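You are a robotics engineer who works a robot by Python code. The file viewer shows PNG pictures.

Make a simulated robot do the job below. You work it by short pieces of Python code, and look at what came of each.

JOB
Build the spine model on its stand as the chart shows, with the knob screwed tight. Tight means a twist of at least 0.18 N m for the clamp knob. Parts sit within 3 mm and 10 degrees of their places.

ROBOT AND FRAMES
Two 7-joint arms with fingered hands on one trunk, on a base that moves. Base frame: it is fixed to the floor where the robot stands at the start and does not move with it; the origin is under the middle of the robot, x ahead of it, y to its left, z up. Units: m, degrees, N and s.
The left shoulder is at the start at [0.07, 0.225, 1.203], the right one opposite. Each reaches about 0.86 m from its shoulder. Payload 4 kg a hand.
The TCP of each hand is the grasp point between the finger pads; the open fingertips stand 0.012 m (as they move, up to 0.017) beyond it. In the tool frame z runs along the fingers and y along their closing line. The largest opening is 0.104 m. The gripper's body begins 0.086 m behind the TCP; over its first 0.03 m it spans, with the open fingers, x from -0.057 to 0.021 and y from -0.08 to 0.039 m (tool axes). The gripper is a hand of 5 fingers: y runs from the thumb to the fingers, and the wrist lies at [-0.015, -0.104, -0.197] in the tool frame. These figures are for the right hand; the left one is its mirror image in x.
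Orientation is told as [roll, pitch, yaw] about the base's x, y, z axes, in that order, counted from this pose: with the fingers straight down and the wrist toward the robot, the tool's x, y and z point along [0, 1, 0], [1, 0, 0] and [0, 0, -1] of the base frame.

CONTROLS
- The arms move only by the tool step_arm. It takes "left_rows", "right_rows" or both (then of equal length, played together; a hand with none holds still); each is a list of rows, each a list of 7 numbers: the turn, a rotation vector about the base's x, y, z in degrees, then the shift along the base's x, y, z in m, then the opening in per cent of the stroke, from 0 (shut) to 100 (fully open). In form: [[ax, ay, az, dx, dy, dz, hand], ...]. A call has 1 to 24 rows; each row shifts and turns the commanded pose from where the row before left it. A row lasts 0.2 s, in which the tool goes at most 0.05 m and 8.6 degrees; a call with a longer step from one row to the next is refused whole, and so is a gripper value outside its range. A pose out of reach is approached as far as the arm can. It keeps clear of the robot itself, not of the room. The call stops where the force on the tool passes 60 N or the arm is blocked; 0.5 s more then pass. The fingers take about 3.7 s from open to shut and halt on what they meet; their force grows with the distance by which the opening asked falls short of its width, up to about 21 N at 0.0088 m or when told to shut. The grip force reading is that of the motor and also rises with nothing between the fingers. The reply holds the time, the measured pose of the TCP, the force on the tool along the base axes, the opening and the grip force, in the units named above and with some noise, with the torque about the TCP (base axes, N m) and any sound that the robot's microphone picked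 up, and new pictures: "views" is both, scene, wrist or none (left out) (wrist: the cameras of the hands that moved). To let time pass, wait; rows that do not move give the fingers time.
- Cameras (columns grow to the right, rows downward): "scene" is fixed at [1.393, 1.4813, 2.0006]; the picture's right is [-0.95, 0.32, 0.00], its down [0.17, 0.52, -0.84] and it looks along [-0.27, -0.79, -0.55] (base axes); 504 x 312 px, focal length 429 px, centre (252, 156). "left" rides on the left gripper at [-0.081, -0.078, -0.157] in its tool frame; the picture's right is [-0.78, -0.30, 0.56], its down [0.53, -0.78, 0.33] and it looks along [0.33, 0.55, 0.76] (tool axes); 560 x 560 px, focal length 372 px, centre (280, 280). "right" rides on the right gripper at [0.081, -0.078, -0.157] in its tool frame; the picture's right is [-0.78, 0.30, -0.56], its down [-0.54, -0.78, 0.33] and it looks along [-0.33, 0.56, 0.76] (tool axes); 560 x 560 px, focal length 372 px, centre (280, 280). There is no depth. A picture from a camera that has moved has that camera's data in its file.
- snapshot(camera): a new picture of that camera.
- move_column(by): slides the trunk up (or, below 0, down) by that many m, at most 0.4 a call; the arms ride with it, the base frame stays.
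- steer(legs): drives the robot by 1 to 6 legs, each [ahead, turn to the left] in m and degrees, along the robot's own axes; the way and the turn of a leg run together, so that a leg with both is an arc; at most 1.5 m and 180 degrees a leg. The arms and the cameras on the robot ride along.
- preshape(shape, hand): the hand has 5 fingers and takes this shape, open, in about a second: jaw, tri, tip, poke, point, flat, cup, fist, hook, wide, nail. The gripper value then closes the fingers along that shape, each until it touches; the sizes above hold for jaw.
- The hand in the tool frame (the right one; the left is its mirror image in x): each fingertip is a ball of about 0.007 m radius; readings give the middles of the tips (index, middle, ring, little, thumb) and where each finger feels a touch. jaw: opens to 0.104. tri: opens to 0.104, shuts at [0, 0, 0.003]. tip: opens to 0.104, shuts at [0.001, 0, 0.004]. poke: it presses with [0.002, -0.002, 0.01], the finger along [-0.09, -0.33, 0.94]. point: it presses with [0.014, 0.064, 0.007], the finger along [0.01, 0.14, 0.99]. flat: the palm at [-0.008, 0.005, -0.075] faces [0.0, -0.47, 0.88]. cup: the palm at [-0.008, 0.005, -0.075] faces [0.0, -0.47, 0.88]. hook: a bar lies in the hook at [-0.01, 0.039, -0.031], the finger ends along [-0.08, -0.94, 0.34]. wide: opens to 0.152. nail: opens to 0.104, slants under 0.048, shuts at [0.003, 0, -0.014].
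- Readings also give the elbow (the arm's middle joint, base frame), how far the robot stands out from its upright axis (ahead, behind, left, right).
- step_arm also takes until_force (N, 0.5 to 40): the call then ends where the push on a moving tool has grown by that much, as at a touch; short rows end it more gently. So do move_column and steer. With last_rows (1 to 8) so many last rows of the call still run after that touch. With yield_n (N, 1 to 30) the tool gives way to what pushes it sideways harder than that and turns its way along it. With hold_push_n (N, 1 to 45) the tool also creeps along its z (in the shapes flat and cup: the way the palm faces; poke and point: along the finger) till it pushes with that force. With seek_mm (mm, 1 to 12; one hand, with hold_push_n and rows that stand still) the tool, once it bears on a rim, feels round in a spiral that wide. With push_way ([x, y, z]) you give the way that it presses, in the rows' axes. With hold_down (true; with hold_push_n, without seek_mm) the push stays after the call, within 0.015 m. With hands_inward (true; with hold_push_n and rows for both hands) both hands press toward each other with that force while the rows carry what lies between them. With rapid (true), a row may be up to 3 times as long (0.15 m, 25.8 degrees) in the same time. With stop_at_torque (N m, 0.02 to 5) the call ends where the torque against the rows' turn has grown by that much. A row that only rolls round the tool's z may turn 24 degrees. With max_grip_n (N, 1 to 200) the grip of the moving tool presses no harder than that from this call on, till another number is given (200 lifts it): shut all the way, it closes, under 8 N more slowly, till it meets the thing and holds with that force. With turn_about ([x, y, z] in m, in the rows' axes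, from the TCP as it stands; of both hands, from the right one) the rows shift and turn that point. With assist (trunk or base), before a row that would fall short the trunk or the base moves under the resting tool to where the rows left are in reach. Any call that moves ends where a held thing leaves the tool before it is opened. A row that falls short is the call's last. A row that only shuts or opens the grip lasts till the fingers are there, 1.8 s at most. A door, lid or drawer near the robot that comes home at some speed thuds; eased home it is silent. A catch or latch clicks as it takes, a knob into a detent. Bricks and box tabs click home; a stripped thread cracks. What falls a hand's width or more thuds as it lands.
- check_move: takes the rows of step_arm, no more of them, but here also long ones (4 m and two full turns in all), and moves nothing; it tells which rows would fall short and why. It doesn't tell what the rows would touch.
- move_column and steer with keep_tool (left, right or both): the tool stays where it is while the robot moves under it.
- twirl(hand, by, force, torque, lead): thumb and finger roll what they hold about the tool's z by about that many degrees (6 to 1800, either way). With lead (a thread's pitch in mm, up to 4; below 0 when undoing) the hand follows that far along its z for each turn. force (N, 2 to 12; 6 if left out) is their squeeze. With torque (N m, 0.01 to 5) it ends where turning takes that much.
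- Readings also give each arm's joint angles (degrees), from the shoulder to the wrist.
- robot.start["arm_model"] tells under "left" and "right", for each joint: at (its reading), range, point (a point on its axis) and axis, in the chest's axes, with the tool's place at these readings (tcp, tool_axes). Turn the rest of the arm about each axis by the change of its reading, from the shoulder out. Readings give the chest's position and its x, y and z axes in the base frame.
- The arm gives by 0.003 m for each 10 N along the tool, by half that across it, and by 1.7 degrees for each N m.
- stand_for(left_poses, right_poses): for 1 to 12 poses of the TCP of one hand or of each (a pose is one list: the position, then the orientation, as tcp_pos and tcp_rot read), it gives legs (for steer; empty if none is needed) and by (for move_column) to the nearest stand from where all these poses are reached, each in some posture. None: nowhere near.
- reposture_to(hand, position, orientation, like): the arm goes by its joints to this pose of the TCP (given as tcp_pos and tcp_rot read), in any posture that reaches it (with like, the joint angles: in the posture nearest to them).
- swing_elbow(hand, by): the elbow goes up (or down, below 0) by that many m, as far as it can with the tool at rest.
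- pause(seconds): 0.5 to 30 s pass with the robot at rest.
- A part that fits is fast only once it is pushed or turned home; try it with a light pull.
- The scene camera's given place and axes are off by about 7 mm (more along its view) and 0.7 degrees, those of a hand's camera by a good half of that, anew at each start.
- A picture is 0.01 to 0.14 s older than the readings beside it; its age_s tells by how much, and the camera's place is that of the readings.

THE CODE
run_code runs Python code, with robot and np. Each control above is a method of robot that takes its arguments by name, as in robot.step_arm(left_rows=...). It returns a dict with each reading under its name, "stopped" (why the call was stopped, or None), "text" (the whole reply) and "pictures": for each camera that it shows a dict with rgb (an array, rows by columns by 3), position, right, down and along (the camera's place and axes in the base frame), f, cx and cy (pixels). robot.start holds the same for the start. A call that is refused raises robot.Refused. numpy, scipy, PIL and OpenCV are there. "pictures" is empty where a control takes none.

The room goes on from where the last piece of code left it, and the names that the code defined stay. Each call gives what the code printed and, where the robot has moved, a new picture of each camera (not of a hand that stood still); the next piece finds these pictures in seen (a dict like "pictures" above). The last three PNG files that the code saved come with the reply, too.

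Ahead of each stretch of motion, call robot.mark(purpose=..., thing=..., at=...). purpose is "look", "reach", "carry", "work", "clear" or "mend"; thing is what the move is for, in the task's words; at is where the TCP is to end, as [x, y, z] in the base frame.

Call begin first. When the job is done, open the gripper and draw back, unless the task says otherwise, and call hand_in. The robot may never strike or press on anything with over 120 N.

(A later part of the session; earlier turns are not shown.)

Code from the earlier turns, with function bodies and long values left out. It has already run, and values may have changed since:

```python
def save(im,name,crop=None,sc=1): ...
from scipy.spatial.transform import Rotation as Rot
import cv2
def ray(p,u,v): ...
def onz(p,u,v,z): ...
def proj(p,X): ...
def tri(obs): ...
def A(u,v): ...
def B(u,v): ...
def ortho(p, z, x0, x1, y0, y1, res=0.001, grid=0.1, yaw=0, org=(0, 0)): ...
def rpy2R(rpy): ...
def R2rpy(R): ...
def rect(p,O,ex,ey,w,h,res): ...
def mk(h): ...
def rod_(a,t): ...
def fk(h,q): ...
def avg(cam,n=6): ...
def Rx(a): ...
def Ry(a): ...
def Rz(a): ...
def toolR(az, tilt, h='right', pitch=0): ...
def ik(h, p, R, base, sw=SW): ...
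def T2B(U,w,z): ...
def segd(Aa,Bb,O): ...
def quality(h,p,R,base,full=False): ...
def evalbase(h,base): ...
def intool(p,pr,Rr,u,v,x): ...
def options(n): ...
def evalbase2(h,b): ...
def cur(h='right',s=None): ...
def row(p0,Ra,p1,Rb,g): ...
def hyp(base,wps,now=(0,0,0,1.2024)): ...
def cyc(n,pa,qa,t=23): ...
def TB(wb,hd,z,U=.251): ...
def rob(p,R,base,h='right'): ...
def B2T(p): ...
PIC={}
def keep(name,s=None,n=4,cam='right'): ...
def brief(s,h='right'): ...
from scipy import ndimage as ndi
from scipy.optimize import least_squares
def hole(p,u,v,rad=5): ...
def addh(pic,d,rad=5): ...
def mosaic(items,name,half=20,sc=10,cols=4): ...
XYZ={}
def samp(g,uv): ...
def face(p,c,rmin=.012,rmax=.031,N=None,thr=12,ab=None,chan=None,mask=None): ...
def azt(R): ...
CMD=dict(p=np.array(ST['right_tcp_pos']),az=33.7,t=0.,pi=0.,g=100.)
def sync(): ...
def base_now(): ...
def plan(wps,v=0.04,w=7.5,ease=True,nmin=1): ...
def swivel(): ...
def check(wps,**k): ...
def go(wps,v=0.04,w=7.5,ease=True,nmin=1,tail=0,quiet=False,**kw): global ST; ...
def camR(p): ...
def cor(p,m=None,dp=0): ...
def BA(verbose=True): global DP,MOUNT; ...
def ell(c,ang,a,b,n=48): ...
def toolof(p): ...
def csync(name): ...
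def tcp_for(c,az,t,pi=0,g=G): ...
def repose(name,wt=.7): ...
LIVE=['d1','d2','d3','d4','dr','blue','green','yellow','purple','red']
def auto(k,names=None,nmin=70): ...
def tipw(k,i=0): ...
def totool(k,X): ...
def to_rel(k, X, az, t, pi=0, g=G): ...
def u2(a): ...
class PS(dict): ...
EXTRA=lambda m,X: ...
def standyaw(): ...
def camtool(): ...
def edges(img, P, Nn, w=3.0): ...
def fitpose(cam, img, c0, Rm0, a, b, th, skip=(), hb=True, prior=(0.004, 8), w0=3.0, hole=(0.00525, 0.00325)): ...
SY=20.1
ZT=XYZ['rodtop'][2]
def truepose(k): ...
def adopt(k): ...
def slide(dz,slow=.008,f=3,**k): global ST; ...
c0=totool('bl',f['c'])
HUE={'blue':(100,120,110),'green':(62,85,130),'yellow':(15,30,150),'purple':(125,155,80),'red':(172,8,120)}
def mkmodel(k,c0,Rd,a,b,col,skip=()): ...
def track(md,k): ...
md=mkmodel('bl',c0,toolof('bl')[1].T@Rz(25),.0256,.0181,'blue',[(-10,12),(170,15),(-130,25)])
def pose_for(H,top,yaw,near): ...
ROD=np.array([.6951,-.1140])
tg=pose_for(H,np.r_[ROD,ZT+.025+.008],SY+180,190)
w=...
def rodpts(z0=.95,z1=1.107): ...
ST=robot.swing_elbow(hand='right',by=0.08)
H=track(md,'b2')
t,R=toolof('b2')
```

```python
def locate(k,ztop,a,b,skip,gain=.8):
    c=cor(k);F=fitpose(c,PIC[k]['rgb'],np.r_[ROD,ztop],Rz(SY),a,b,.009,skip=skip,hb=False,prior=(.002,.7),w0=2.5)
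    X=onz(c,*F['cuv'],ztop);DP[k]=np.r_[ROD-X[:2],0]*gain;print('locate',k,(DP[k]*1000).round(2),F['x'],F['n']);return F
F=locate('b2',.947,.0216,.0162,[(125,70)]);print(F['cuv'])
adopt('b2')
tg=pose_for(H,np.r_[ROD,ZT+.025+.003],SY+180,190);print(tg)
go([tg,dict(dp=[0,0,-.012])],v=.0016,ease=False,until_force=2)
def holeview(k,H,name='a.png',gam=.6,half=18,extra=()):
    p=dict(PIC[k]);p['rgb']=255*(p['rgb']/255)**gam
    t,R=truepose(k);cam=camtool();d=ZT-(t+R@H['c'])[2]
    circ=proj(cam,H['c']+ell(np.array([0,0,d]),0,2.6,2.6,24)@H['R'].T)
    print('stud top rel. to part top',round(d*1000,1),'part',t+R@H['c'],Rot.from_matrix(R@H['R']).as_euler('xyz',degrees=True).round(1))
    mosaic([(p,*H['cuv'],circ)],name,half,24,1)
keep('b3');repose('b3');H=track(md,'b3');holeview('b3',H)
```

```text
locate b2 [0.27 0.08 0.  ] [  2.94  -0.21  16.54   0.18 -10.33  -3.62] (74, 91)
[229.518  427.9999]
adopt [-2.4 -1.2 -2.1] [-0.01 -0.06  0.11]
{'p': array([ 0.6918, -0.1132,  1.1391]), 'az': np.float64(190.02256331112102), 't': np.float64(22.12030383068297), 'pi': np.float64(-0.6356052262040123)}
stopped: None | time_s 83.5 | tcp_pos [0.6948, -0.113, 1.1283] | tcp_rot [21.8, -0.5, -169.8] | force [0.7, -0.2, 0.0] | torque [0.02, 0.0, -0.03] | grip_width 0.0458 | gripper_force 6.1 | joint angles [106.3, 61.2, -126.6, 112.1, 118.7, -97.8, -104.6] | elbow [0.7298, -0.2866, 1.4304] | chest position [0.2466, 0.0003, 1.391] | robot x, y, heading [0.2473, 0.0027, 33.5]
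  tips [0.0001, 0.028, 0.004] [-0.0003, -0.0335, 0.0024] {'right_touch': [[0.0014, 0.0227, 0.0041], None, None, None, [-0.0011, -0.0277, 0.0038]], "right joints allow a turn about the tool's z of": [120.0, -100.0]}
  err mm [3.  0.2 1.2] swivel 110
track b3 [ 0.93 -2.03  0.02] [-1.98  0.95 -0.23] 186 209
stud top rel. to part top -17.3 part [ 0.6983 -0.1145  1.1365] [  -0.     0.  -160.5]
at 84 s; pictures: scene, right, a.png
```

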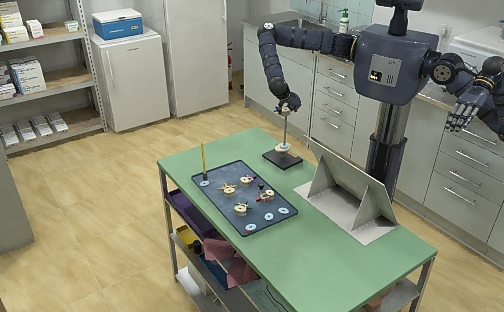

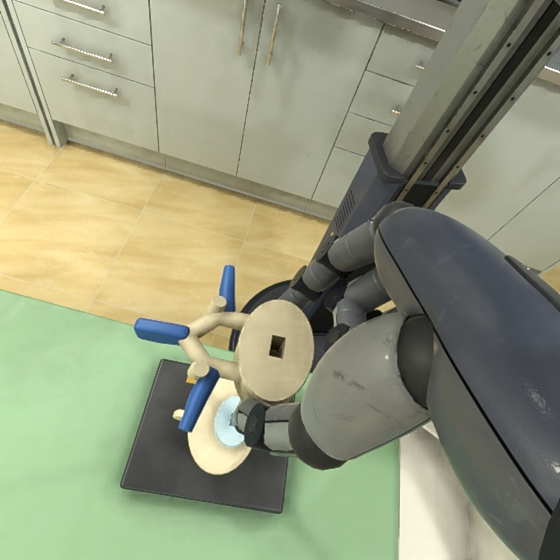

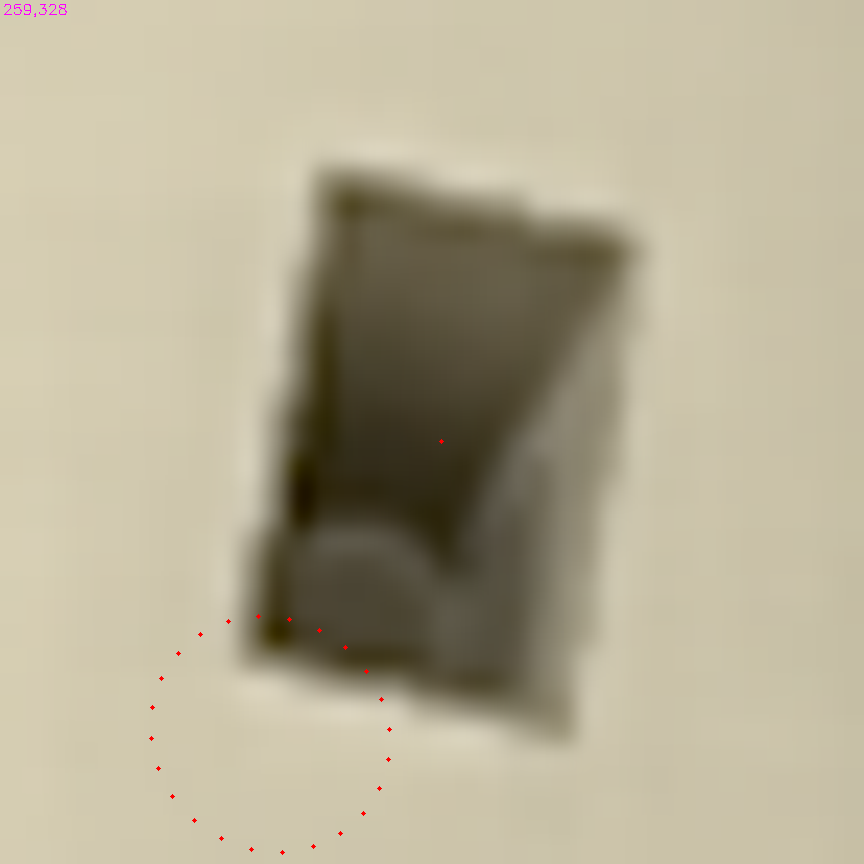

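```python
go([dict(dp=[-.0027,.0003,-.002])],v=.002,ease=False,tail=2,until_force=2.5)
keep('b4');repose('b4');H=track(md,'b4');holeview('b4',H)
```

```text
stopped: None | time_s 84.5 | tcp_pos [0.6913, -0.1119, 1.1252] | tcp_rot [21.8, -0.5, -169.8] | force [0.1, -0.2, -0.4] | torque [0.02, 0.0, 0.03] | grip_width 0.0458 | gripper_force 6.2 | joint angles [105.9, 61.1, -126.5, 112.8, 118.5, -97.2, -104.1] | elbow [0.7275, -0.2867, 1.4274] | chest position [0.2465, 0.0003, 1.391] | robot x, y, heading [0.2473, 0.0027, 33.5]
  tips [0.0001, 0.028, 0.004] [-0.0003, -0.0335, 0.0024] {'right_mean force': [0.15, -0.09, -0.64], 'right_touch': [[0.001, 0.0227, 0.0035], None, None, None, [-0.0009, -0.0282, 0.0027]], "right joints allow a turn about the tool's z of": [110.0, -100.0]}
  err mm [2.2 1.  0.1] swivel 110
track b4 [ 0.91 -2.05 -0.02] [-2.03  0.96 -0.16] 181 209
stud top rel. to part top -13.9 part [ 0.6946 -0.1133  1.1331] [  -0.1    0.1 -160.4]
at 85 s; pictures: scene, right, a.png
```

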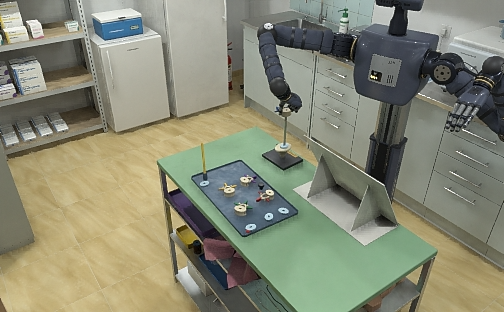

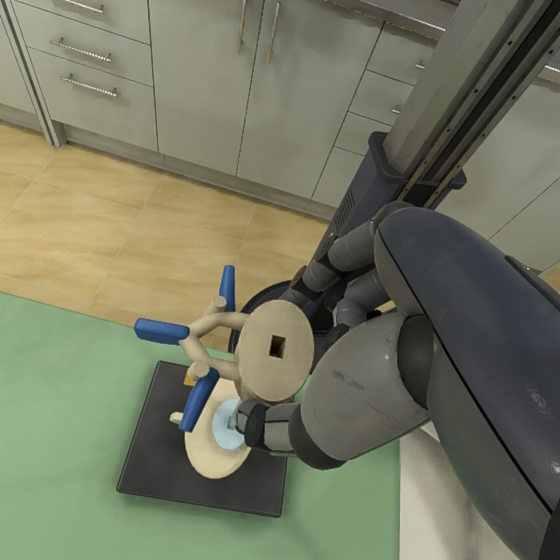

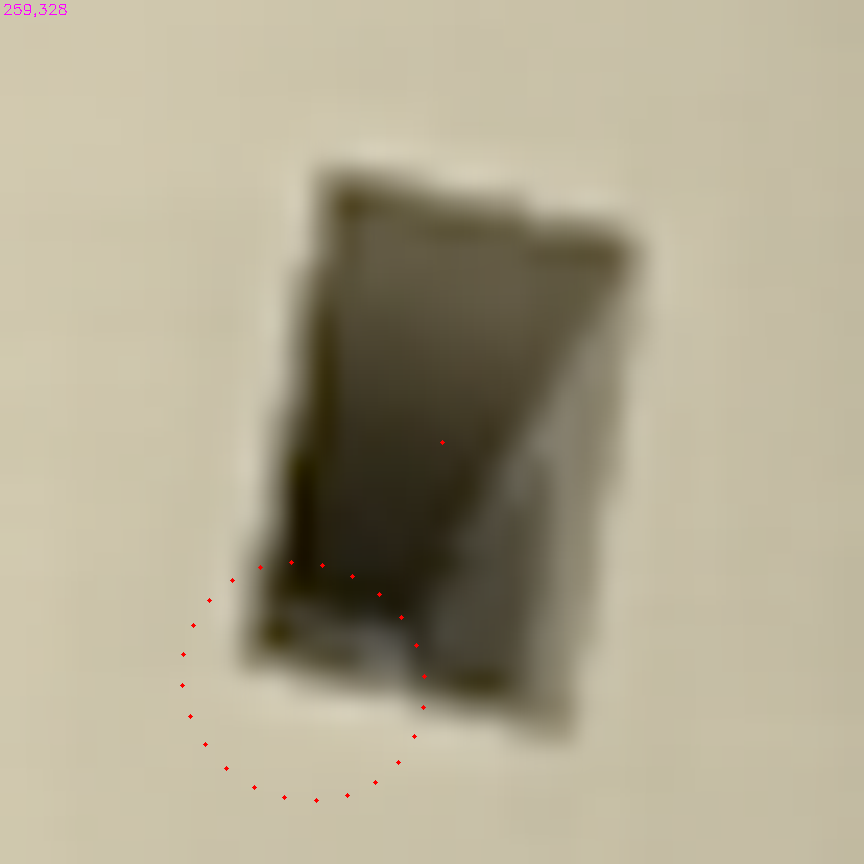

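```python
go([dict(dp=[.0005,-.0001,0]),dict(dp=[0,0,-.008])],v=.0009,ease=False,until_force=2.5)
keep('b5');repose('b5');H=track(md,'b5');holeview('b5',H)
```

```text
stopped: None | time_s 86.9 | tcp_pos [0.6919, -0.1128, 1.1171] | tcp_rot [21.8, -0.5, -169.8] | force [-1.0, -0.7, 0.0] | torque [0.03, 0.03, 0.0] | grip_width 0.0458 | gripper_force 5.4 | joint angles [104.7, 60.8, -126.7, 112.1, 117.8, -96.4, -104.6] | elbow [0.7271, -0.2862, 1.4231] | chest position [0.2465, 0.0003, 1.391] | robot x, y, heading [0.2473, 0.0027, 33.5]
  tips [0.0001, 0.028, 0.004] [-0.0003, -0.0335, 0.0024] {'right_touch': [[0.0008, 0.023, 0.004], None, None, None, [-0.0006, -0.0285, 0.003]], "right joints allow a turn about the tool's z of": [120.0, -100.0]}
  err mm [ 2.3  0.2 -0. ] swivel 110
track b5 [ 0.95 -2.16 -0.11] [-2.08  1.   -0.16] 183 209
stud top rel. to part top -6.4 part [ 0.6952 -0.1138  1.1256] [  -0.2    0.  -160.5]
at 87 s; pictures: scene, right, a.png
```

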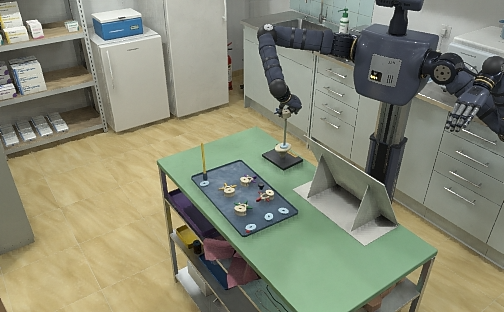

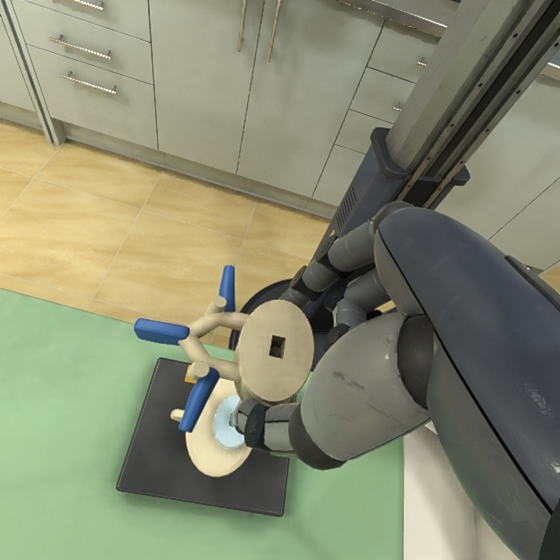

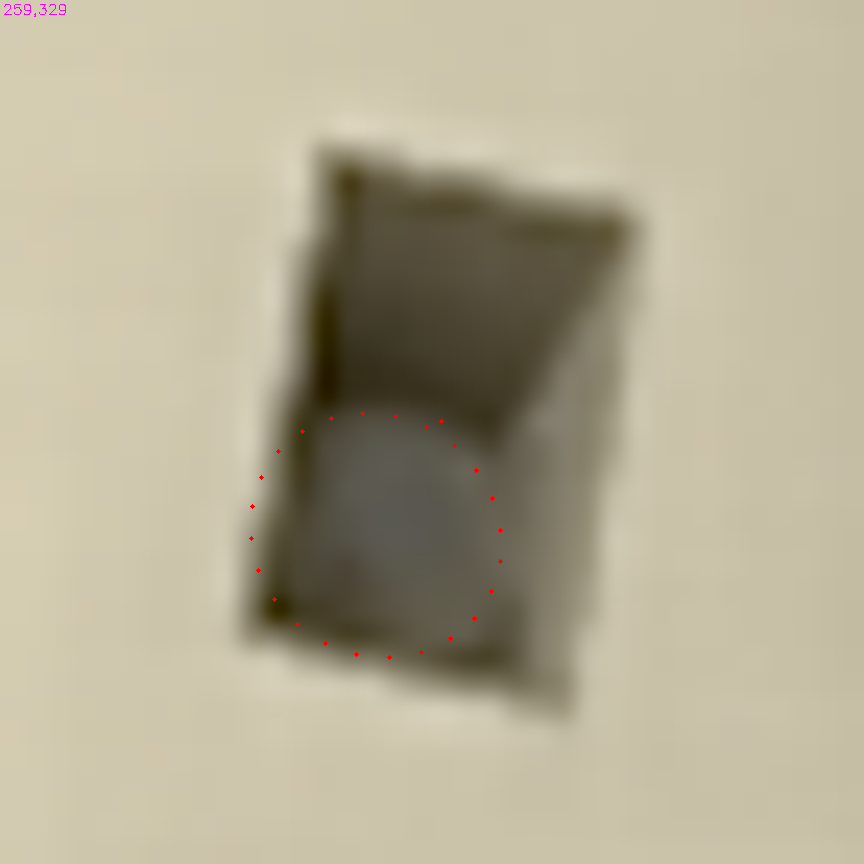

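```python
if check([dict(dp=[0,0,-.157])]):
    slide(1.1256-.972+.003,slow=.009);print(swivel())
    keep('b6');repose('b6');H=track(md,'b6');t,R=toolof('b6');print(t+R@H['c'])
```

```text
5 rows; arm clearance at swivel 40/60/80/100 [-0.043 -0.015  0.017  0.044] now 110 | every row is in reach
stopped: stopped in row 14 (right hand): the force on the tool changed by as much as was asked; the commanded pose now lies on the row's line, as far along as the tool got | time_s 94.6 | tcp_pos [0.691, -0.1125, 0.964] | tcp_rot [21.8, -0.5, -169.8] | force [0.6, -0.3, 1.6] | torque [-0.03, -0.05, -0.01] | grip_width 0.0458 | gripper_force 6.0 | joint angles [79.6, 52.8, -122.8, 97.4, 106.8, -82.8, -110.5] | elbow [0.7439, -0.2411, 1.3426] | chest position [0.2455, 0.0003, 1.3898] | robot x, y, heading [0.2473, 0.0027, 33.5]
  tips [0.0001, 0.028, 0.004] [-0.0003, -0.0335, 0.0024] {'right_touch': [[0.002, 0.0234, 0.0041], None, None, None, [-0.0004, -0.0279, 0.0034]], "right joints allow a turn about the tool's z of": [240.0, -110.0], 'stopped in row 14 (right hand)': "the force on the tool changed by as much as was asked; the commanded pose now lies on the row's line, as far along as the tool got"}
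117
track b6 [ 1.27 -2.29 -0.49] [-1.76  1.64 -0.41] 158 209
[ 0.6947 -0.1138  0.9726]
at 95 s; pictures: scene, right
```

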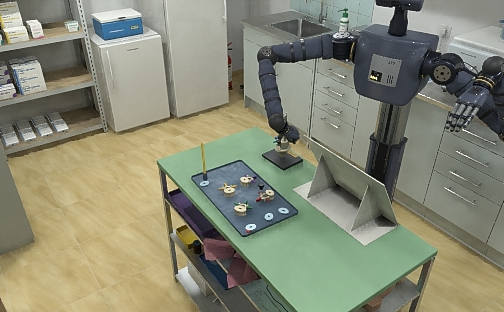

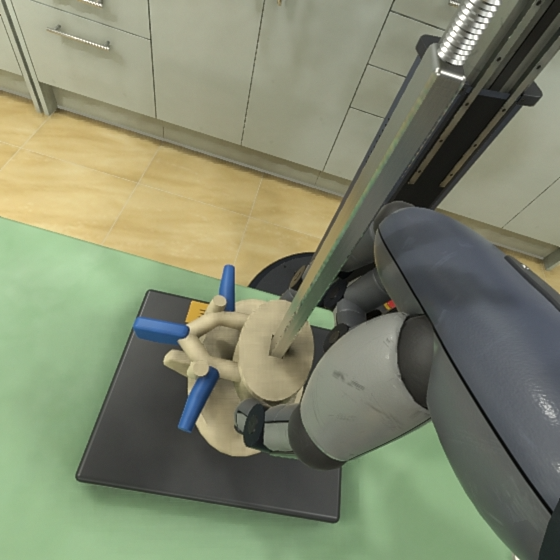

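```python
b=base_now()
def scan(X,az,t=20,zs=(1.391,1.35,1.30),hs=range(-10,91,10)):
    for z in zs: print('  z',z,[(h,int(v[0]),v[1]) for h in hs for v in [rob(tcp_for(X,az,t),toolR(az,t),(b[0],b[1],h,z))] if v[0]>-5])
for n,az in [('dr',12.7),('green',-39.8),('green',-28),('d3',39.8),('yellow',1),('purple',-67.8),('purple',-55),('d4',52.6),('d4',-37.4),('d2',-73.5),('d2',16.5),('red',104.5)]:
    print(n,az);scan(XYZ[n]-[0,0,0 if n[0]=='d' else .01],az)
for az in (20,32,110,200):
    print('place',az);scan(np.r_[ROD,1.145],az,zs=(1.391,1.44),hs=range(-30,71,10))
save(ortho(cor('r2',None,DP['r2']),0.8736,-.07,.07,-.07,.07,0.0002,0.01,yaw=12.7,org=XYZ['dr'][:2]),'a.png')
save(PIC['b6']['rgb'],'b.png',(410,0,520,110),8)
```

```text
dr 12.7
  z 1.391 [(50, 9, (80, 27)), (60, 27, (119, 45)), (70, 30, (119, 55)), (80, 30, (119, 60)), (90, 27, (119, 61))]
  z 1.35 [(50, 23, (110, 43)), (60, 29, (110, 56)), (70, 31, (110, 64)), (80, 32, (119, 68)), (90, 20, (100, 70))]
  z 1.3 [(40, 17, (110, 36)), (50, 21, (110, 54)), (60, 24, (110, 65)), (70, 26, (110, 72)), (80, 33, (119, 77)), (90, 9, (90, 78))]
green -39.8
  z 1.391 [(40, 5, (119, 23)), (50, 18, (119, 46)), (60, 20, (110, 58)), (70, 20, (100, 66)), (80, 18, (100, 71)), (90, 18, (110, 72))]
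  z 1.35 [(40, 13, (119, 40)), (50, 21, (110, 56)), (60, 22, (100, 67)), (70, 23, (100, 74)), (80, 21, (100, 78)), (90, 14, (100, 80))]
  z 1.3 [(30, 3, (110, 28)), (40, 17, (110, 51)), (50, 21, (110, 65)), (60, 21, (110, 75)), (70, 19, (110, 82)), (80, 20, (110, 86)), (90, 3, (90, 87))]
green -28
  z 1.391 [(40, 15, (119, 34)), (50, 22, (110, 52)), (60, 25, (110, 62)), (70, 24, (100, 69)), (80, 23, (110, 73)), (90, 18, (110, 74))]
  z 1.35 [(30, 1, (70, 19)), (40, 19, (110, 47)), (50, 25, (110, 61)), (60, 26, (110, 70)), (70, 24, (110, 77)), (80, 25, (110, 80)), (90, 9, (100, 81))]
  z 1.3 [(30, 13, (119, 39)), (40, 15, (110, 57)), (50, 18, (110, 69)), (60, 21, (110, 78)), (70, 22, (110, 84)), (80, 9, (100, 88)), (90, -1, (40, 89))]
d3 39.8
  z 1.391 [(20, 7, (90, 35)), (30, 12, (110, 54)), (40, 15, (110, 67)), (50, 16, (110, 76)), (60, 17, (110, 83)), (70, 17, (119, 87)), (80, 16, (119, 90)), (90, 7, (100, 89))]
  z 1.35 [(10, 3, (70, 21)), (20, 9, (119, 48)), (30, 11, (119, 63)), (40, 16, (110, 75)), (50, 18, (110, 83)), (60, 18, (110, 90)), (70, 18, (110, 95)), (80, 8, (110, 97)), (90, 1, (50, 97))]
  z 1.3 [(10, 6, (119, 40)), (20, 8, (119, 58)), (30, 11, (119, 72)), (40, 13, (110, 82)), (50, 17, (110, 91)), (60, 17, (110, 98)), (70, 15, (110, 102)), (80, -2, (40, 104)), (90, 0, (40, 104))]
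yellow 1
  z 1.391 [(30, 19, (119, 41)), (40, 24, (119, 55)), (50, 30, (119, 63)), (60, 30, (119, 69)), (70, 28, (119, 70)), (80, 9, (110, 69)), (90, 5, (100, 65))]
  z 1.35 [(20, 9, (119, 33)), (30, 17, (119, 52)), (40, 22, (110, 64)), (50, 24, (110, 72)), (60, 29, (119, 76)), (70, 14, (110, 78)), (80, 2, (100, 77)), (90, -2, (100, 73))]
  z 1.3 [(20, 12, (119, 46)), (30, 18, (110, 62)), (40, 23, (110, 72)), (50, 25, (110, 79)), (60, 22, (110, 84)), (70, 4, (90, 86)), (80, -4, (90, 85))]
purple -67.8
  z 1.391 [(10, 1, (40, 19)), (20, 10, (119, 46)), (30, 4, (100, 61)), (40, 2, (100, 72)), (50, 0, (100, 81)), (60, 0, (100, 86)), (70, 1, (100, 90)), (80, 2, (100, 91)), (90, 4, (50, 90))]
  z 1.35 [(10, 7, (119, 38)), (20, 8, (119, 56)), (30, 3, (110, 70)), (40, 2, (100, 80)), (50, 0, (100, 88)), (60, 0, (100, 94)), (70, 2, (100, 97)), (80, 0, (40, 98)), (90, 5, (40, 97))]
  z 1.3 [(0, 4, (100, 25)), (10, 2, (130, 50)), (20, 6, (119, 65)), (30, 3, (110, 78)), (40, 3, (100, 87)), (50, 1, (100, 95)), (60, 1, (100, 101)), (70, 0, (100, 104)), (80, -4, (40, 106)), (90, 6, (40, 105))]
purple -55
  z 1.391 [(10, 6, (119, 38)), (20, 9, (119, 56)), (30, 7, (110, 68)), (40, 3, (110, 78)), (50, 4, (100, 85)), (60, 2, (100, 90)), (70, 2, (110, 93)), (80, 5, (110, 94)), (90, 9, (40, 93))]
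  z 1.35 [(0, 4, (119, 25)), (10, 1, (119, 50)), (20, 6, (119, 65)), (30, 5, (110, 76)), (40, 4, (110, 85)), (50, 3, (100, 92)), (60, 1, (110, 97)), (70, 3, (110, 100)), (80, 0, (40, 101)), (90, 9, (40, 100))]
  z 1.3 [(0, 0, (130, 42)), (10, 2, (130, 59)), (20, 4, (119, 73)), (30, 4, (119, 84)), (40, 5, (110, 93)), (50, 3, (100, 100)), (60, 3, (110, 105)), (70, -4, (100, 108)), (80, -3, (40, 109)), (90, 6, (40, 107))]
d4 52.6
  z 1.391 [(40, 10, (40, 28)), (50, 22, (100, 47)), (60, 23, (100, 57)), (70, 22, (100, 64)), (80, 21, (100, 66)), (90, 18, (100, 66))]
  z 1.35 [(40, 13, (100, 43)), (50, 15, (100, 57)), (60, 19, (110, 66)), (70, 19, (110, 72)), (80, 15, (110, 74)), (90, 8, (100, 74))]
  z 1.3 [(30, 8, (110, 35)), (40, 12, (110, 54)), (50, 15, (110, 66)), (60, 17, (110, 75)), (70, 18, (110, 80)), (80, 5, (100, 82)), (90, 2, (40, 82))]
d4 -37.4
  z 1.391 [(40, -4, (130, 42)), (50, 3, (130, 58)), (60, 2, (119, 69)), (70, 3, (110, 78)), (80, 3, (110, 83)), (90, 1, (110, 87))]
  z 1.35 [(40, -2, (130, 53)), (50, 2, (130, 67)), (60, 3, (110, 77)), (70, 4, (110, 85)), (80, 3, (110, 91)), (90, 1, (110, 94))]
  z 1.3 [(40, -1, (130, 63)), (50, 2, (119, 75)), (60, 4, (110, 85)), (70, 5, (110, 93)), (80, 5, (110, 98)), (90, -1, (100, 101))]
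d2 -73.5
  z 1.391 [(60, 15, (80, 33)), (70, 22, (100, 40)), (80, 22, (100, 40)), (90, 17, (50, 35))]
  z 1.35 [(50, 17, (110, 35)), (60, 23, (110, 46)), (70, 24, (110, 51)), (80, 24, (119, 51)), (90, 14, (100, 47))]
  z 1.3 [(40, 13, (119, 32)), (50, 19, (119, 48)), (60, 21, (119, 57)), (70, 21, (119, 61)), (80, 6, (110, 61)), (90, 2, (40, 58))]
d2 16.5
  z 1.391 []
  z 1.35 [(50, 0, (40, 17)), (60, 8, (80, 26)), (70, 6, (80, 24))]
  z 1.3 [(40, 7, (80, 25)), (50, 12, (90, 38)), (60, 12, (100, 42)), (70, 8, (100, 41)), (80, 4, (110, 33))]
red 104.5
  z 1.391 [(50, 19, (100, 38)), (60, 22, (100, 48)), (70, 22, (100, 53)), (80, 21, (100, 54)), (90, 18, (100, 51))]
  z 1.35 [(40, 13, (100, 34)), (50, 16, (100, 49)), (60, 16, (100, 58)), (70, 15, (100, 62)), (80, 16, (110, 63)), (90, 7, (100, 60))]
  z 1.3 [(30, 5, (110, 24)), (40, 8, (110, 47)), (50, 10, (110, 59)), (60, 13, (110, 67)), (70, 15, (110, 71)), (80, 4, (100, 72)), (90, -2, (40, 69))]
place 20
  z 1.391 [(-30, 36, (70, 101)), (-20, 27, (50, 110)), (-10, 18, (40, 119)), (0, 10, (40, 127)), (10, 2, (40, 135)), (20, -3, (40, 141)), (70, 0, (40, 137))]
  z 1.44 [(-30, 39, (80, 98)), (-20, 29, (40, 108)), (-10, 20, (40, 117)), (0, 12, (40, 125)), (10, 5, (40, 132)), (20, 0, (40, 138)), (30, -4, (40, 142)), (60, -2, (40, 140)), (70, 3, (40, 134))]
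place 32
  z 1.391 [(-30, 38, (90, 94)), (-20, 33, (59, 104)), (-10, 23, (50, 114)), (0, 15, (40, 122)), (10, 7, (40, 130)), (20, 1, (40, 136)), (30, -2, (40, 140)), (40, -4, (40, 142)), (50, -3, (40, 141)), (60, 0, (40, 138)), (70, 4, (50, 133))]
  z 1.44 [(-30, 38, (80, 92)), (-20, 35, (50, 102)), (-10, 26, (40, 111)), (0, 17, (40, 120)), (10, 10, (40, 127)), (20, 4, (40, 133)), (30, 0, (40, 137)), (40, -1, (40, 139)), (50, 0, (40, 138)), (60, 2, (40, 135)), (70, 7, (50, 130))]
place 110
  z 1.391 [(-30, 6, (90, 37)), (-20, 18, (90, 57)), (-10, 23, (90, 72)), (0, 26, (90, 85)), (10, 28, (90, 95)), (20, 28, (90, 104)), (30, 20, (80, 111)), (40, 10, (70, 115)), (50, 0, (70, 118))]
  z 1.44 [(-30, 4, (80, 31)), (-20, 21, (90, 54)), (-10, 25, (90, 70)), (0, 28, (90, 82)), (10, 30, (90, 93)), (20, 31, (90, 101)), (30, 29, (90, 108)), (40, 11, (70, 113)), (50, 6, (70, 115)), (60, -1, (70, 115)), (70, -4, (70, 113))]
place 200
  z 1.391 [(-20, 0, (119, 56)), (-10, 7, (130, 70)), (0, 10, (130, 83)), (10, 9, (119, 94)), (20, 7, (119, 104)), (30, 6, (110, 113)), (40, 0, (100, 121))]
  z 1.44 [(-20, -1, (119, 53)), (-10, 9, (130, 68)), (0, 9, (119, 80)), (10, 12, (119, 91)), (20, 8, (110, 101)), (30, 9, (110, 110)), (40, 2, (100, 118))]
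at 95 s; pictures: a.png, b.png
```

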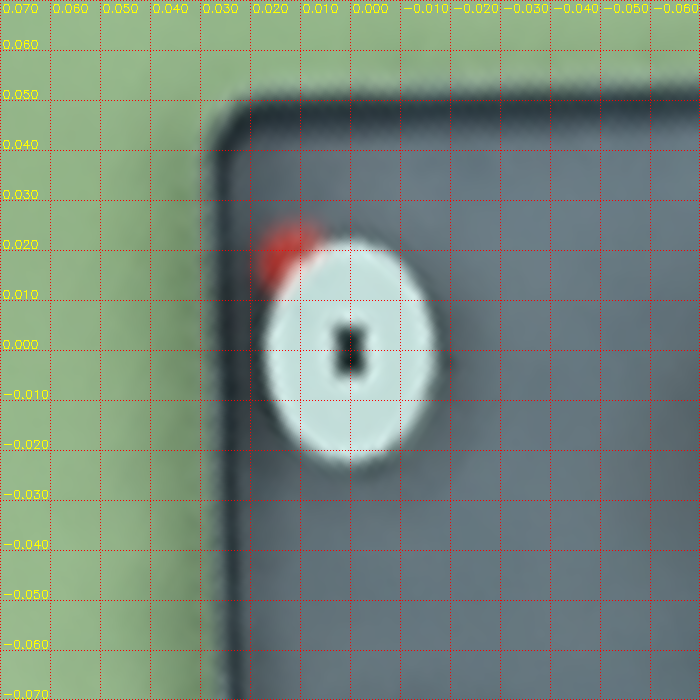

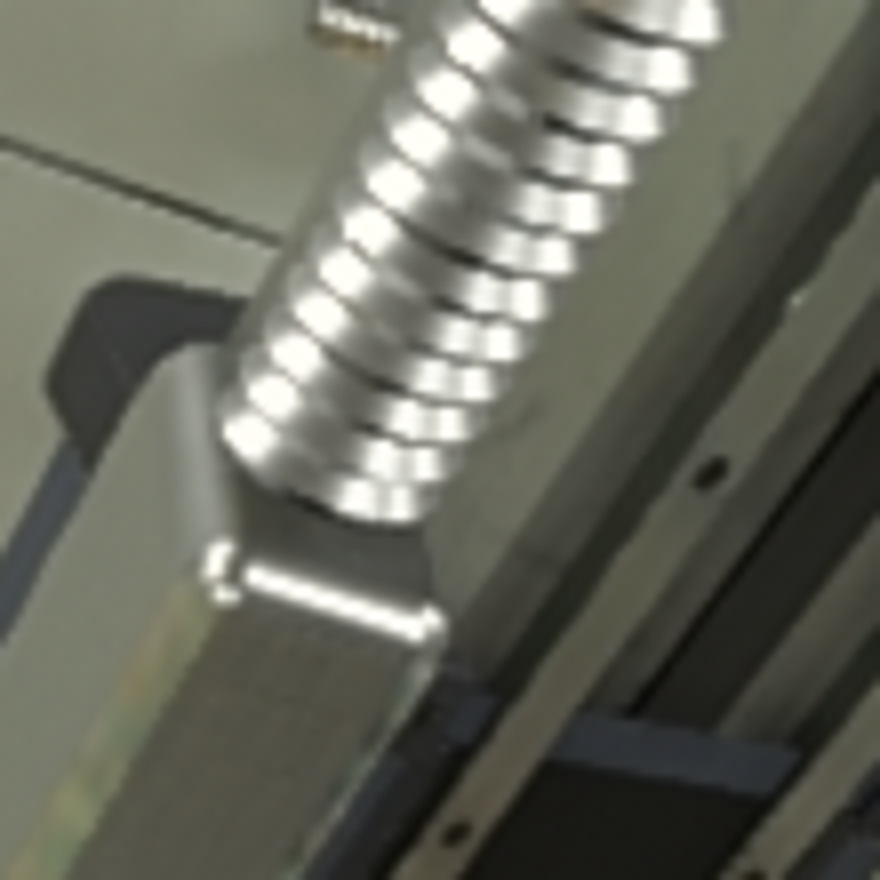

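```python
sync()
w=[dict(dp=.012*u2(100)+[0,0,.028]),dict(p=[.72,-.06,1.03],az=165),dict(p=[.84,-.06,1.10],az=90,t=20,pi=0,g=54),dict(p=[.94,-.06,1.12],az=10)]
if check([dict(g=64)]+w):
    robot.mark(purpose="clear",thing="blue vertebra L5",at=[.72,-.06,1.03])
    go([dict(g=64)],quiet=True)
    robot.mark(purpose="reach",thing="second disc with the red bulge",at=[0.998,0.298,0.877])
    go(w,w=8.)
def turn(deg):
    global ST
    b0=base_now();ST=robot.steer(legs=[[0,float(deg)]]);brief(ST);b1=base_now();CMD['az']+=b1[2]-b0[2];sync();print('  base',np.round(b1,4))
if not ST['stopped'] and ST['right_tcp_pos'][2]>1.1 and ST['right_elbow'][2]>1.25: turn(26)
```

```text
26 rows; arm clearance at swivel 40/60/80/100 [-0.041 -0.012  0.02   0.047] now 117 | every row is in reach
stopped: None | time_s 102.1 | tcp_pos [0.9406, -0.0599, 1.119] | tcp_rot [20.0, -0.1, 9.7] | force [0.3, 0.6, 0.0] | torque [-0.01, 0.01, 0.02] | grip_width 0.0571 | gripper_force 0.1 | joint angles [95.2, 83.0, -112.1, 102.4, 64.7, -35.5, 64.2] | elbow [0.6592, -0.3835, 1.3901] | chest position [0.2454, 0.0013, 1.3919] | robot x, y, heading [0.2473, 0.0027, 33.5]
  tips [0.0003, 0.0358, 0.0028] [0.0004, -0.0367, 0.0033] {"right joints allow a turn about the tool's z of": [160.0, -10.0]}
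  err mm [ 0.6  0.1 -1. ] swivel 102
stopped: None | time_s 104.4 | tcp_pos [0.8969, 0.25, 1.1187] | tcp_rot [20.0, -0.1, 35.9] | force [-0.6, -0.9, 0.5] | torque [-0.02, 0.02, 0.0] | grip_width 0.0571 | gripper_force 0.1 | joint angles [95.1, 83.0, -112.0, 102.3, 64.8, -35.5, 64.0] | elbow [0.7871, -0.163, 1.3895] | chest position [0.2452, 0.0012, 1.3919] | robot x, y, heading [0.2433, 0.0008, 59.9]
  tips [0.0003, 0.0358, 0.0028] [0.0004, -0.0367, 0.0033] {}
  base [ 0.2452  0.0012 59.8095  1.3919]
at 104 s; pictures: scene, right, left
```

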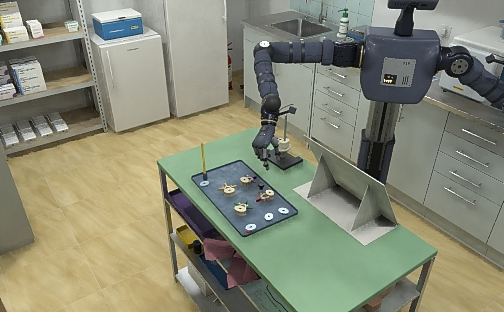

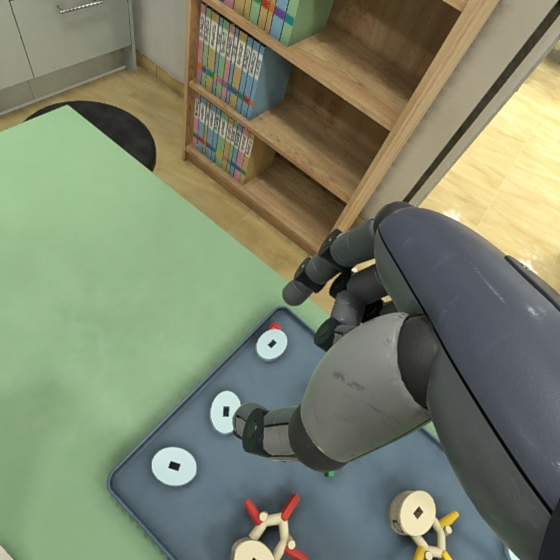

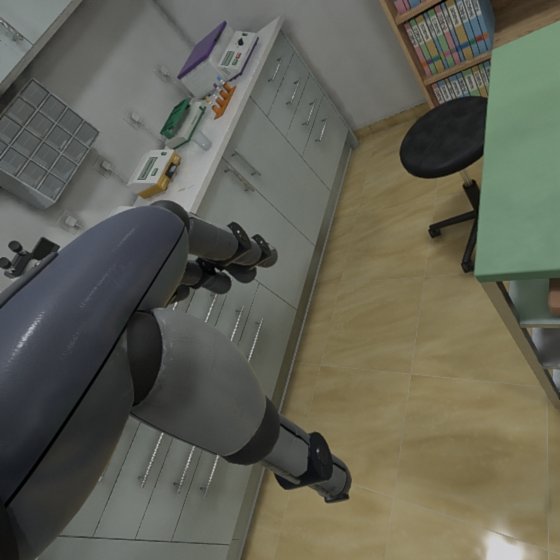

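```python
keep('drv',n=2);repose('drv');auto('drv',['dr','d3','yellow'])
c=XYZ['dr'];G=np.array([0,-.0008,.0036])
w=[dict(p=tcp_for(c+[-.008,-.004,.07],12.7,20,0,G),az=14,t=20,pi=0,g=51),dict(p=tcp_for(c+[0,0,.013],12.7,20,0,G),az=12.7)]
if check(w):
    go(w,v=.03,tail=1);keep('drh');repose('drh')
    f=face(cor('drh'),c);print(f['c'],f['ang'],f['ab'],f['n'],tipw('drh',0),tipw('drh',4),(tipw('drh',0)+tipw('drh',4))/2)
    save(np.clip(PIC['drh']['rgb']*1.2,0,255),'a.png',(190,260,380,450),5)
```

```text
drv dr [0.9966 0.2982 0.8736] 11.8 [21.67 16.51] 115
drv d3 [0.8398 0.2467 0.8736] -51.6 [21.81 16.33] 115
drv yellow [1.0163 0.0683 0.8896] 1.8 [23.2 17. ] 110
8 rows; arm clearance at swivel 40/60/80/100 [-0.005  0.042  0.067  0.081] now 102 | every row is in reach
stopped: None | time_s 106.9 | tcp_pos [0.9979, 0.298, 0.8894] | tcp_rot [19.9, 0.2, 13.0] | force [0.0, -0.9, 0.2] | torque [0.04, -0.03, 0.0] | grip_width 0.054 | gripper_force 0.0 | joint angles [61.7, 48.2, -108.7, 49.2, 43.2, -16.4, 106.6] | elbow [0.7805, 0.0061, 1.2766] | chest position [0.2465, 0.0001, 1.3924] | robot x, y, heading [0.2433, 0.0008, 59.9]
  tips [0.0001, 0.0334, 0.0036] [0.0008, -0.0347, 0.0025] {"right joints allow a turn about the tool's z of": [60.0, -50.0]}
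  err mm [-0.7  0.4 -0.5] swivel 122
[0.9959 0.3    0.8736] 12.687627799781652 [21.4838 16.2087] 116 [1.0306 0.3069 0.8864] [0.9641 0.2919 0.8879] [0.9973 0.2994 0.8871]
at 107 s; pictures: scene, right, a.png
```

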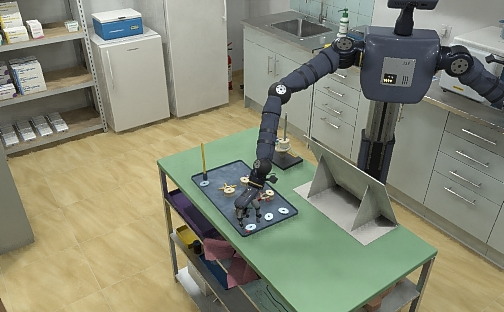

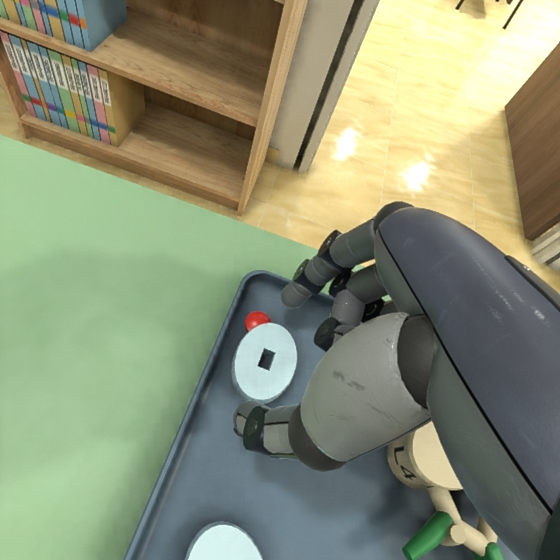

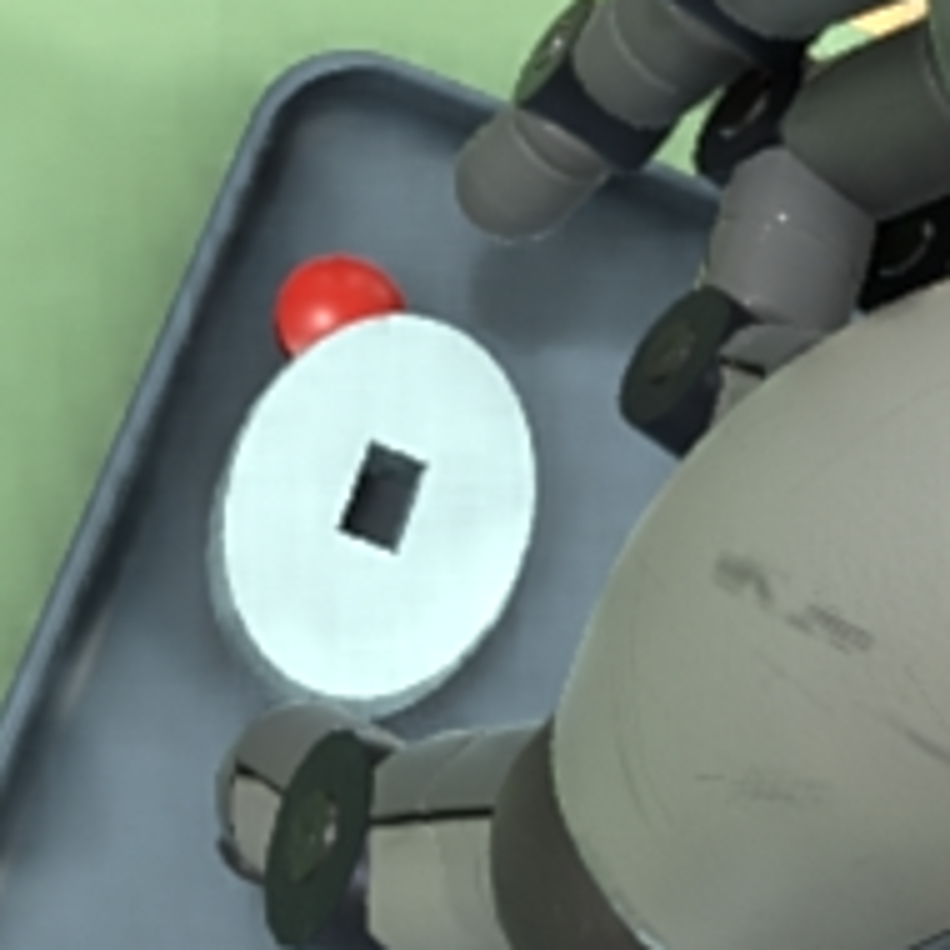

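```python
def offs(k,X):
    m=(tipw(k,0)+tipw(k,4))/2;d=np.r_[(X-m)[:2],0];print('offset mm: along y %.2f, along x %.2f'%(d@u2(CMD['az'])*1000,d@u2(CMD['az']+90)*1000));return d
d=offs('drh',f['c']);sv={k:CMD[k] for k in('az','t','pi')}
go([dict(dp=d+[0,0,-.007]),dict(dp=[0,0,-.010])],v=.0016,ease=False,until_force=4);CMD.update(sv)
keep('drt',n=2);repose('drt');f=face(cor('drt'),c);print(f['c'],f['ang'],f['ab'],f['n']);d=offs('drt',f['c'])
```

```text
offset mm: along y -1.25, along x 0.90
stopped: stopped in row 11 (right hand): the force on the tool changed by as much as was asked; the commanded pose now lies on the row's line, as far along as the tool got | time_s 109.8 | tcp_pos [0.9973, 0.2993, 0.8758] | tcp_rot [19.9, 0.2, 12.9] | force [0.6, 0.9, 0.4] | torque [0.01, 0.01, 0.01] | grip_width 0.0533 | gripper_force 0.2 | joint angles [59.8, 45.8, -108.4, 45.1, 44.1, -14.7, 106.0] | elbow [0.7708, 0.0141, 1.2646] | chest position [0.2464, 0.0001, 1.3923] | robot x, y, heading [0.2433, 0.0008, 59.9]
  tips [0.0001, 0.0334, 0.0036] [0.0008, -0.0347, 0.0025] {'right_touch': [None, None, None, None, [-0.0049, -0.0373, 0.0124]], "right joints allow a turn about the tool's z of": [50.0, -40.0], 'stopped in row 11 (right hand)': "the force on the tool changed by as much as was asked; the commanded pose now lies on the row's line, as far along as the tool got"}
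  err mm [0.1 1.1 2.9] swivel 122
[0.9961 0.299  0.8736] 12.543254531390033 [21.4788 16.094 ] 115
offset mm: along y -0.72, along x -1.25
at 110 s; pictures: scene, right
```

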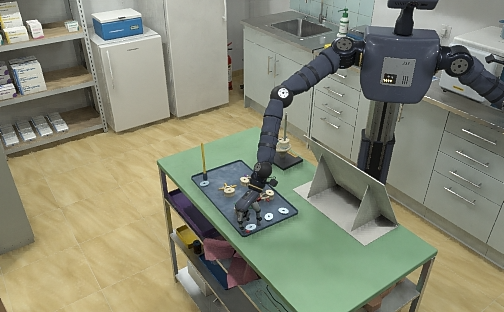

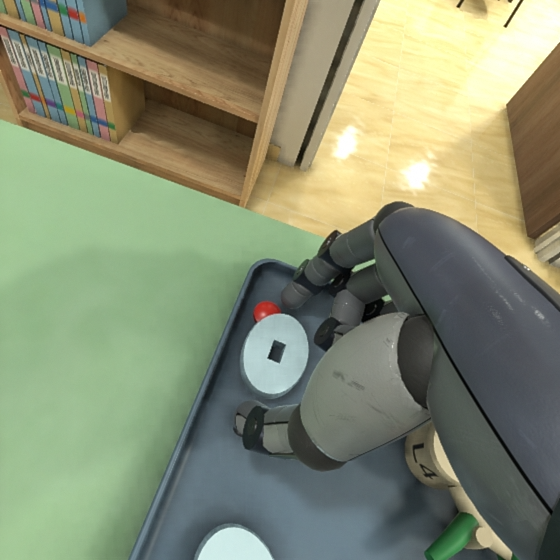

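```python
print(f['cuv'])
go([dict(dp=-.0007*u2(CMD['az']+90))],tail=1,hold_push_n=4,push_way=[0,0,-1])
keep('drt2',n=1);repose('drt2');f=face(cor('drt2'),c);print(f['cuv']);d=offs('drt2',f['c'])
if abs(d@u2(CMD['az']+90))<.0011:
    go([dict(g=0)],tail=4,hold_push_n=4,push_way=[0,0,-1],max_grip_n=5)
    keep('drg',n=2);repose('drg');f=face(cor('drg'),c);print(f['cuv'],f['ang']);d=offs('drg',f['c'])
    save(np.clip(PIC['drg']['rgb']*1.2,0,255),'a.png',(190,260,380,450),5)
```

```text
(np.float64(276.9293302590961), np.float64(351.3458308464219))
stopped: None | time_s 110.4 | tcp_pos [0.9968, 0.2989, 0.8757] | tcp_rot [20.1, 0.2, 12.8] | force [-0.2, 1.2, 3.1] | torque [0.0, 0.06, 0.0] | grip_width 0.0537 | gripper_force 0.1 | joint angles [59.6, 45.8, -108.2, 45.0, 44.1, -14.5, 106.1] | elbow [0.7711, 0.0139, 1.2633] | chest position [0.2462, 0.0, 1.3934] | robot x, y, heading [0.2433, 0.0008, 59.9]
  tips [0.0001, 0.0334, 0.0036] [0.0003, -0.0343, 0.0035] {'right_touch': [[-0.0054, 0.0357, 0.0112], None, None, None, [-0.0054, -0.0372, 0.012]], "right joints allow a turn about the tool's z of": [50.0, -40.0]}
  err mm [-0.7  0.3 -0.1] swivel 121
(np.float64(276.8567582009396), np.float64(350.25674165143585))
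offset mm: along y -0.31, along x -1.00
stopped: None | time_s 112.4 | tcp_pos [0.997, 0.2983, 0.8769] | tcp_rot [20.1, 0.1, 12.8] | force [0.5, 0.3, 4.1] | torque [-0.02, 0.03, -0.02] | grip_width 0.0407 | gripper_force 4.9 | joint angles [59.5, 45.8, -108.1, 45.1, 43.8, -14.6, 106.3] | elbow [0.7711, 0.0139, 1.2633] | chest position [0.2462, -0.0001, 1.3934] | robot x, y, heading [0.2433, 0.0008, 59.9]
  tips [0.0016, 0.026, 0.0036] [0.0004, -0.0294, 0.003] {'right_mean force': [-0.6, -0.18, 3.53], 'right_touch': [[-0.0015, 0.0227, 0.0059], None, None, None, [-0.0021, -0.0266, 0.0068]], "right joints allow a turn about the tool's z of": [50.0, -40.0]}
  err mm [-0.5 -0.3  1.1] swivel 121
(np.float64(276.5481632771997), np.float64(350.49174752650293)) 13.390581185351607
offset mm: along y 1.09, along x -1.64
at 112 s; pictures: scene, right, a.png
```

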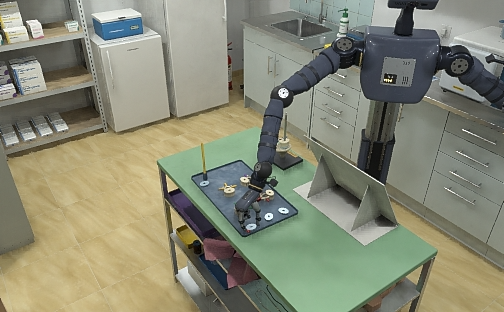

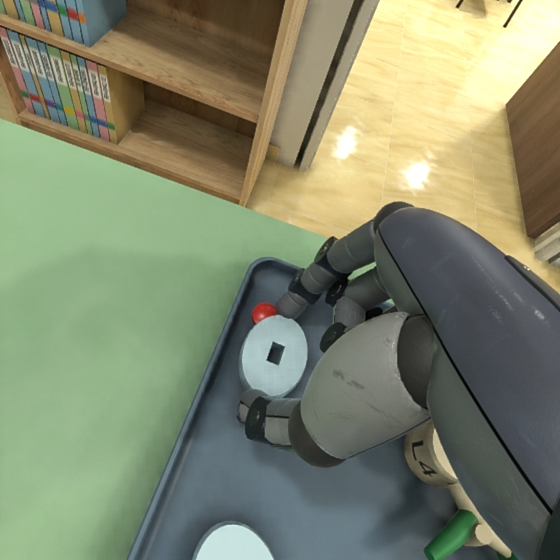

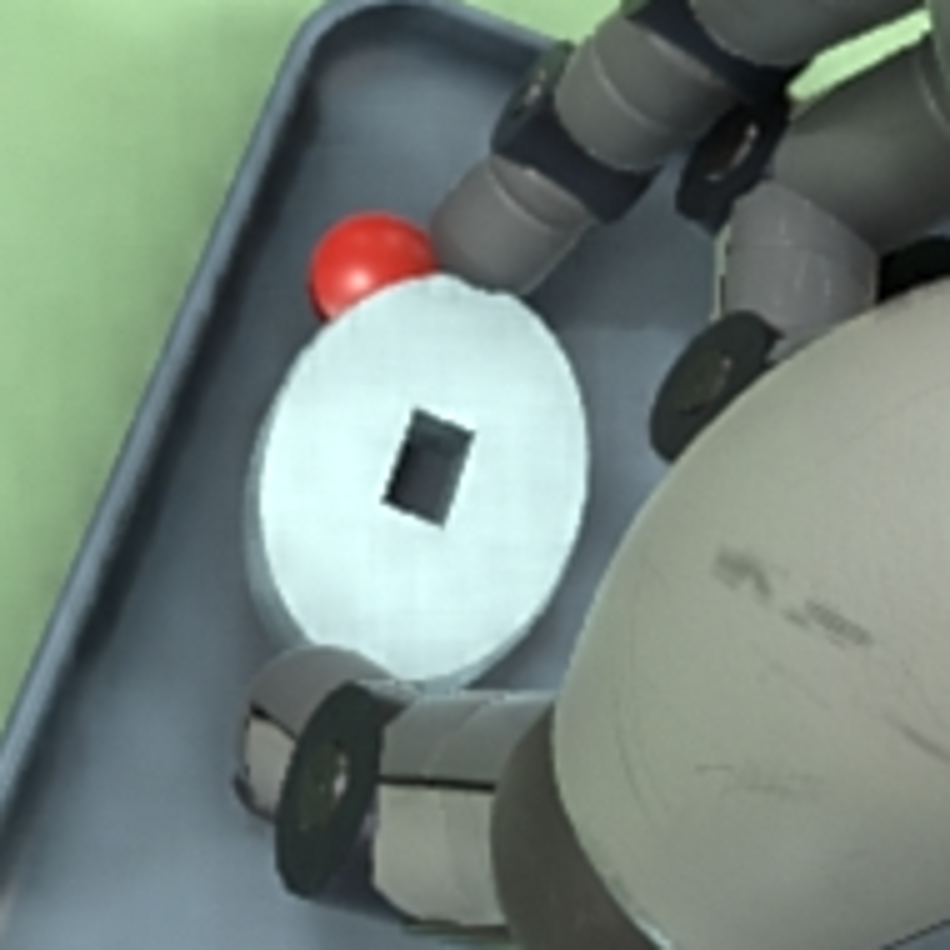

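```python
robot.mark(purpose="carry",thing="second disc with the red bulge",at=[0.695,-0.114,0.985])
go([dict(dp=[0,0,.009])],v=.003,ease=False,tail=1)
keep('dru',n=3);repose('dru')
Rd=toolof('drg')[1].T@Rz(12.7);it=[]
SKD=[(10,42),(180,30)]
for k in ['drt2','drg','dru']:
    H=fitpose(camtool(),PIC[k]['rgb'],np.array([-.0007,-.0007,.003]),Rd,.0216,.0162,.009,skip=SKD);print(k,H['c'],H['x'],H['n'],H['cuv']);it.append((k,*H['cuv'],H['uv']))
mosaic(it[1:],'a.png',70,5,2)
```

```text
stopped: None | time_s 113.3 | tcp_pos [0.9953, 0.2994, 0.8834] | tcp_rot [20.0, 0.2, 12.7] | force [0.6, 0.3, 0.3] | torque [-0.01, -0.02, 0.04] | grip_width 0.0393 | gripper_force 5.0 | joint angles [60.2, 47.1, -107.5, 47.4, 42.9, -16.0, 106.3] | elbow [0.7791, 0.009, 1.2689] | chest position [0.246, -0.0009, 1.3934] | robot x, y, heading [0.2433, 0.0008, 59.9]
  tips [-0.0004, 0.026, 0.0042] [0.0004, -0.0294, 0.003] {'right_touch': [[-0.0008, 0.0217, 0.0039], None, None, None, [-0.0006, -0.0244, 0.0038]], "right joints allow a turn about the tool's z of": [50.0, -40.0]}
  err mm [-2.2  0.8 -1.4] swivel 121
drt2 [-0.001  -0.0003  0.0035] [-0.28  0.35  0.51 -0.01 -0.69  0.04] (95, 95) [276.8712 350.2828]
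drg [-0.0006 -0.0024  0.0028] [ 0.11 -1.72 -0.24  0.67 -0.48  0.49] (89, 95) [275.8011 353.3189]
dru [-0.0009 -0.0026  0.0022] [-0.17 -1.9  -0.75  1.18  0.46  0.22] (91, 95) [276.6897 353.724 ]
at 113 s; pictures: scene, right, a.png
```

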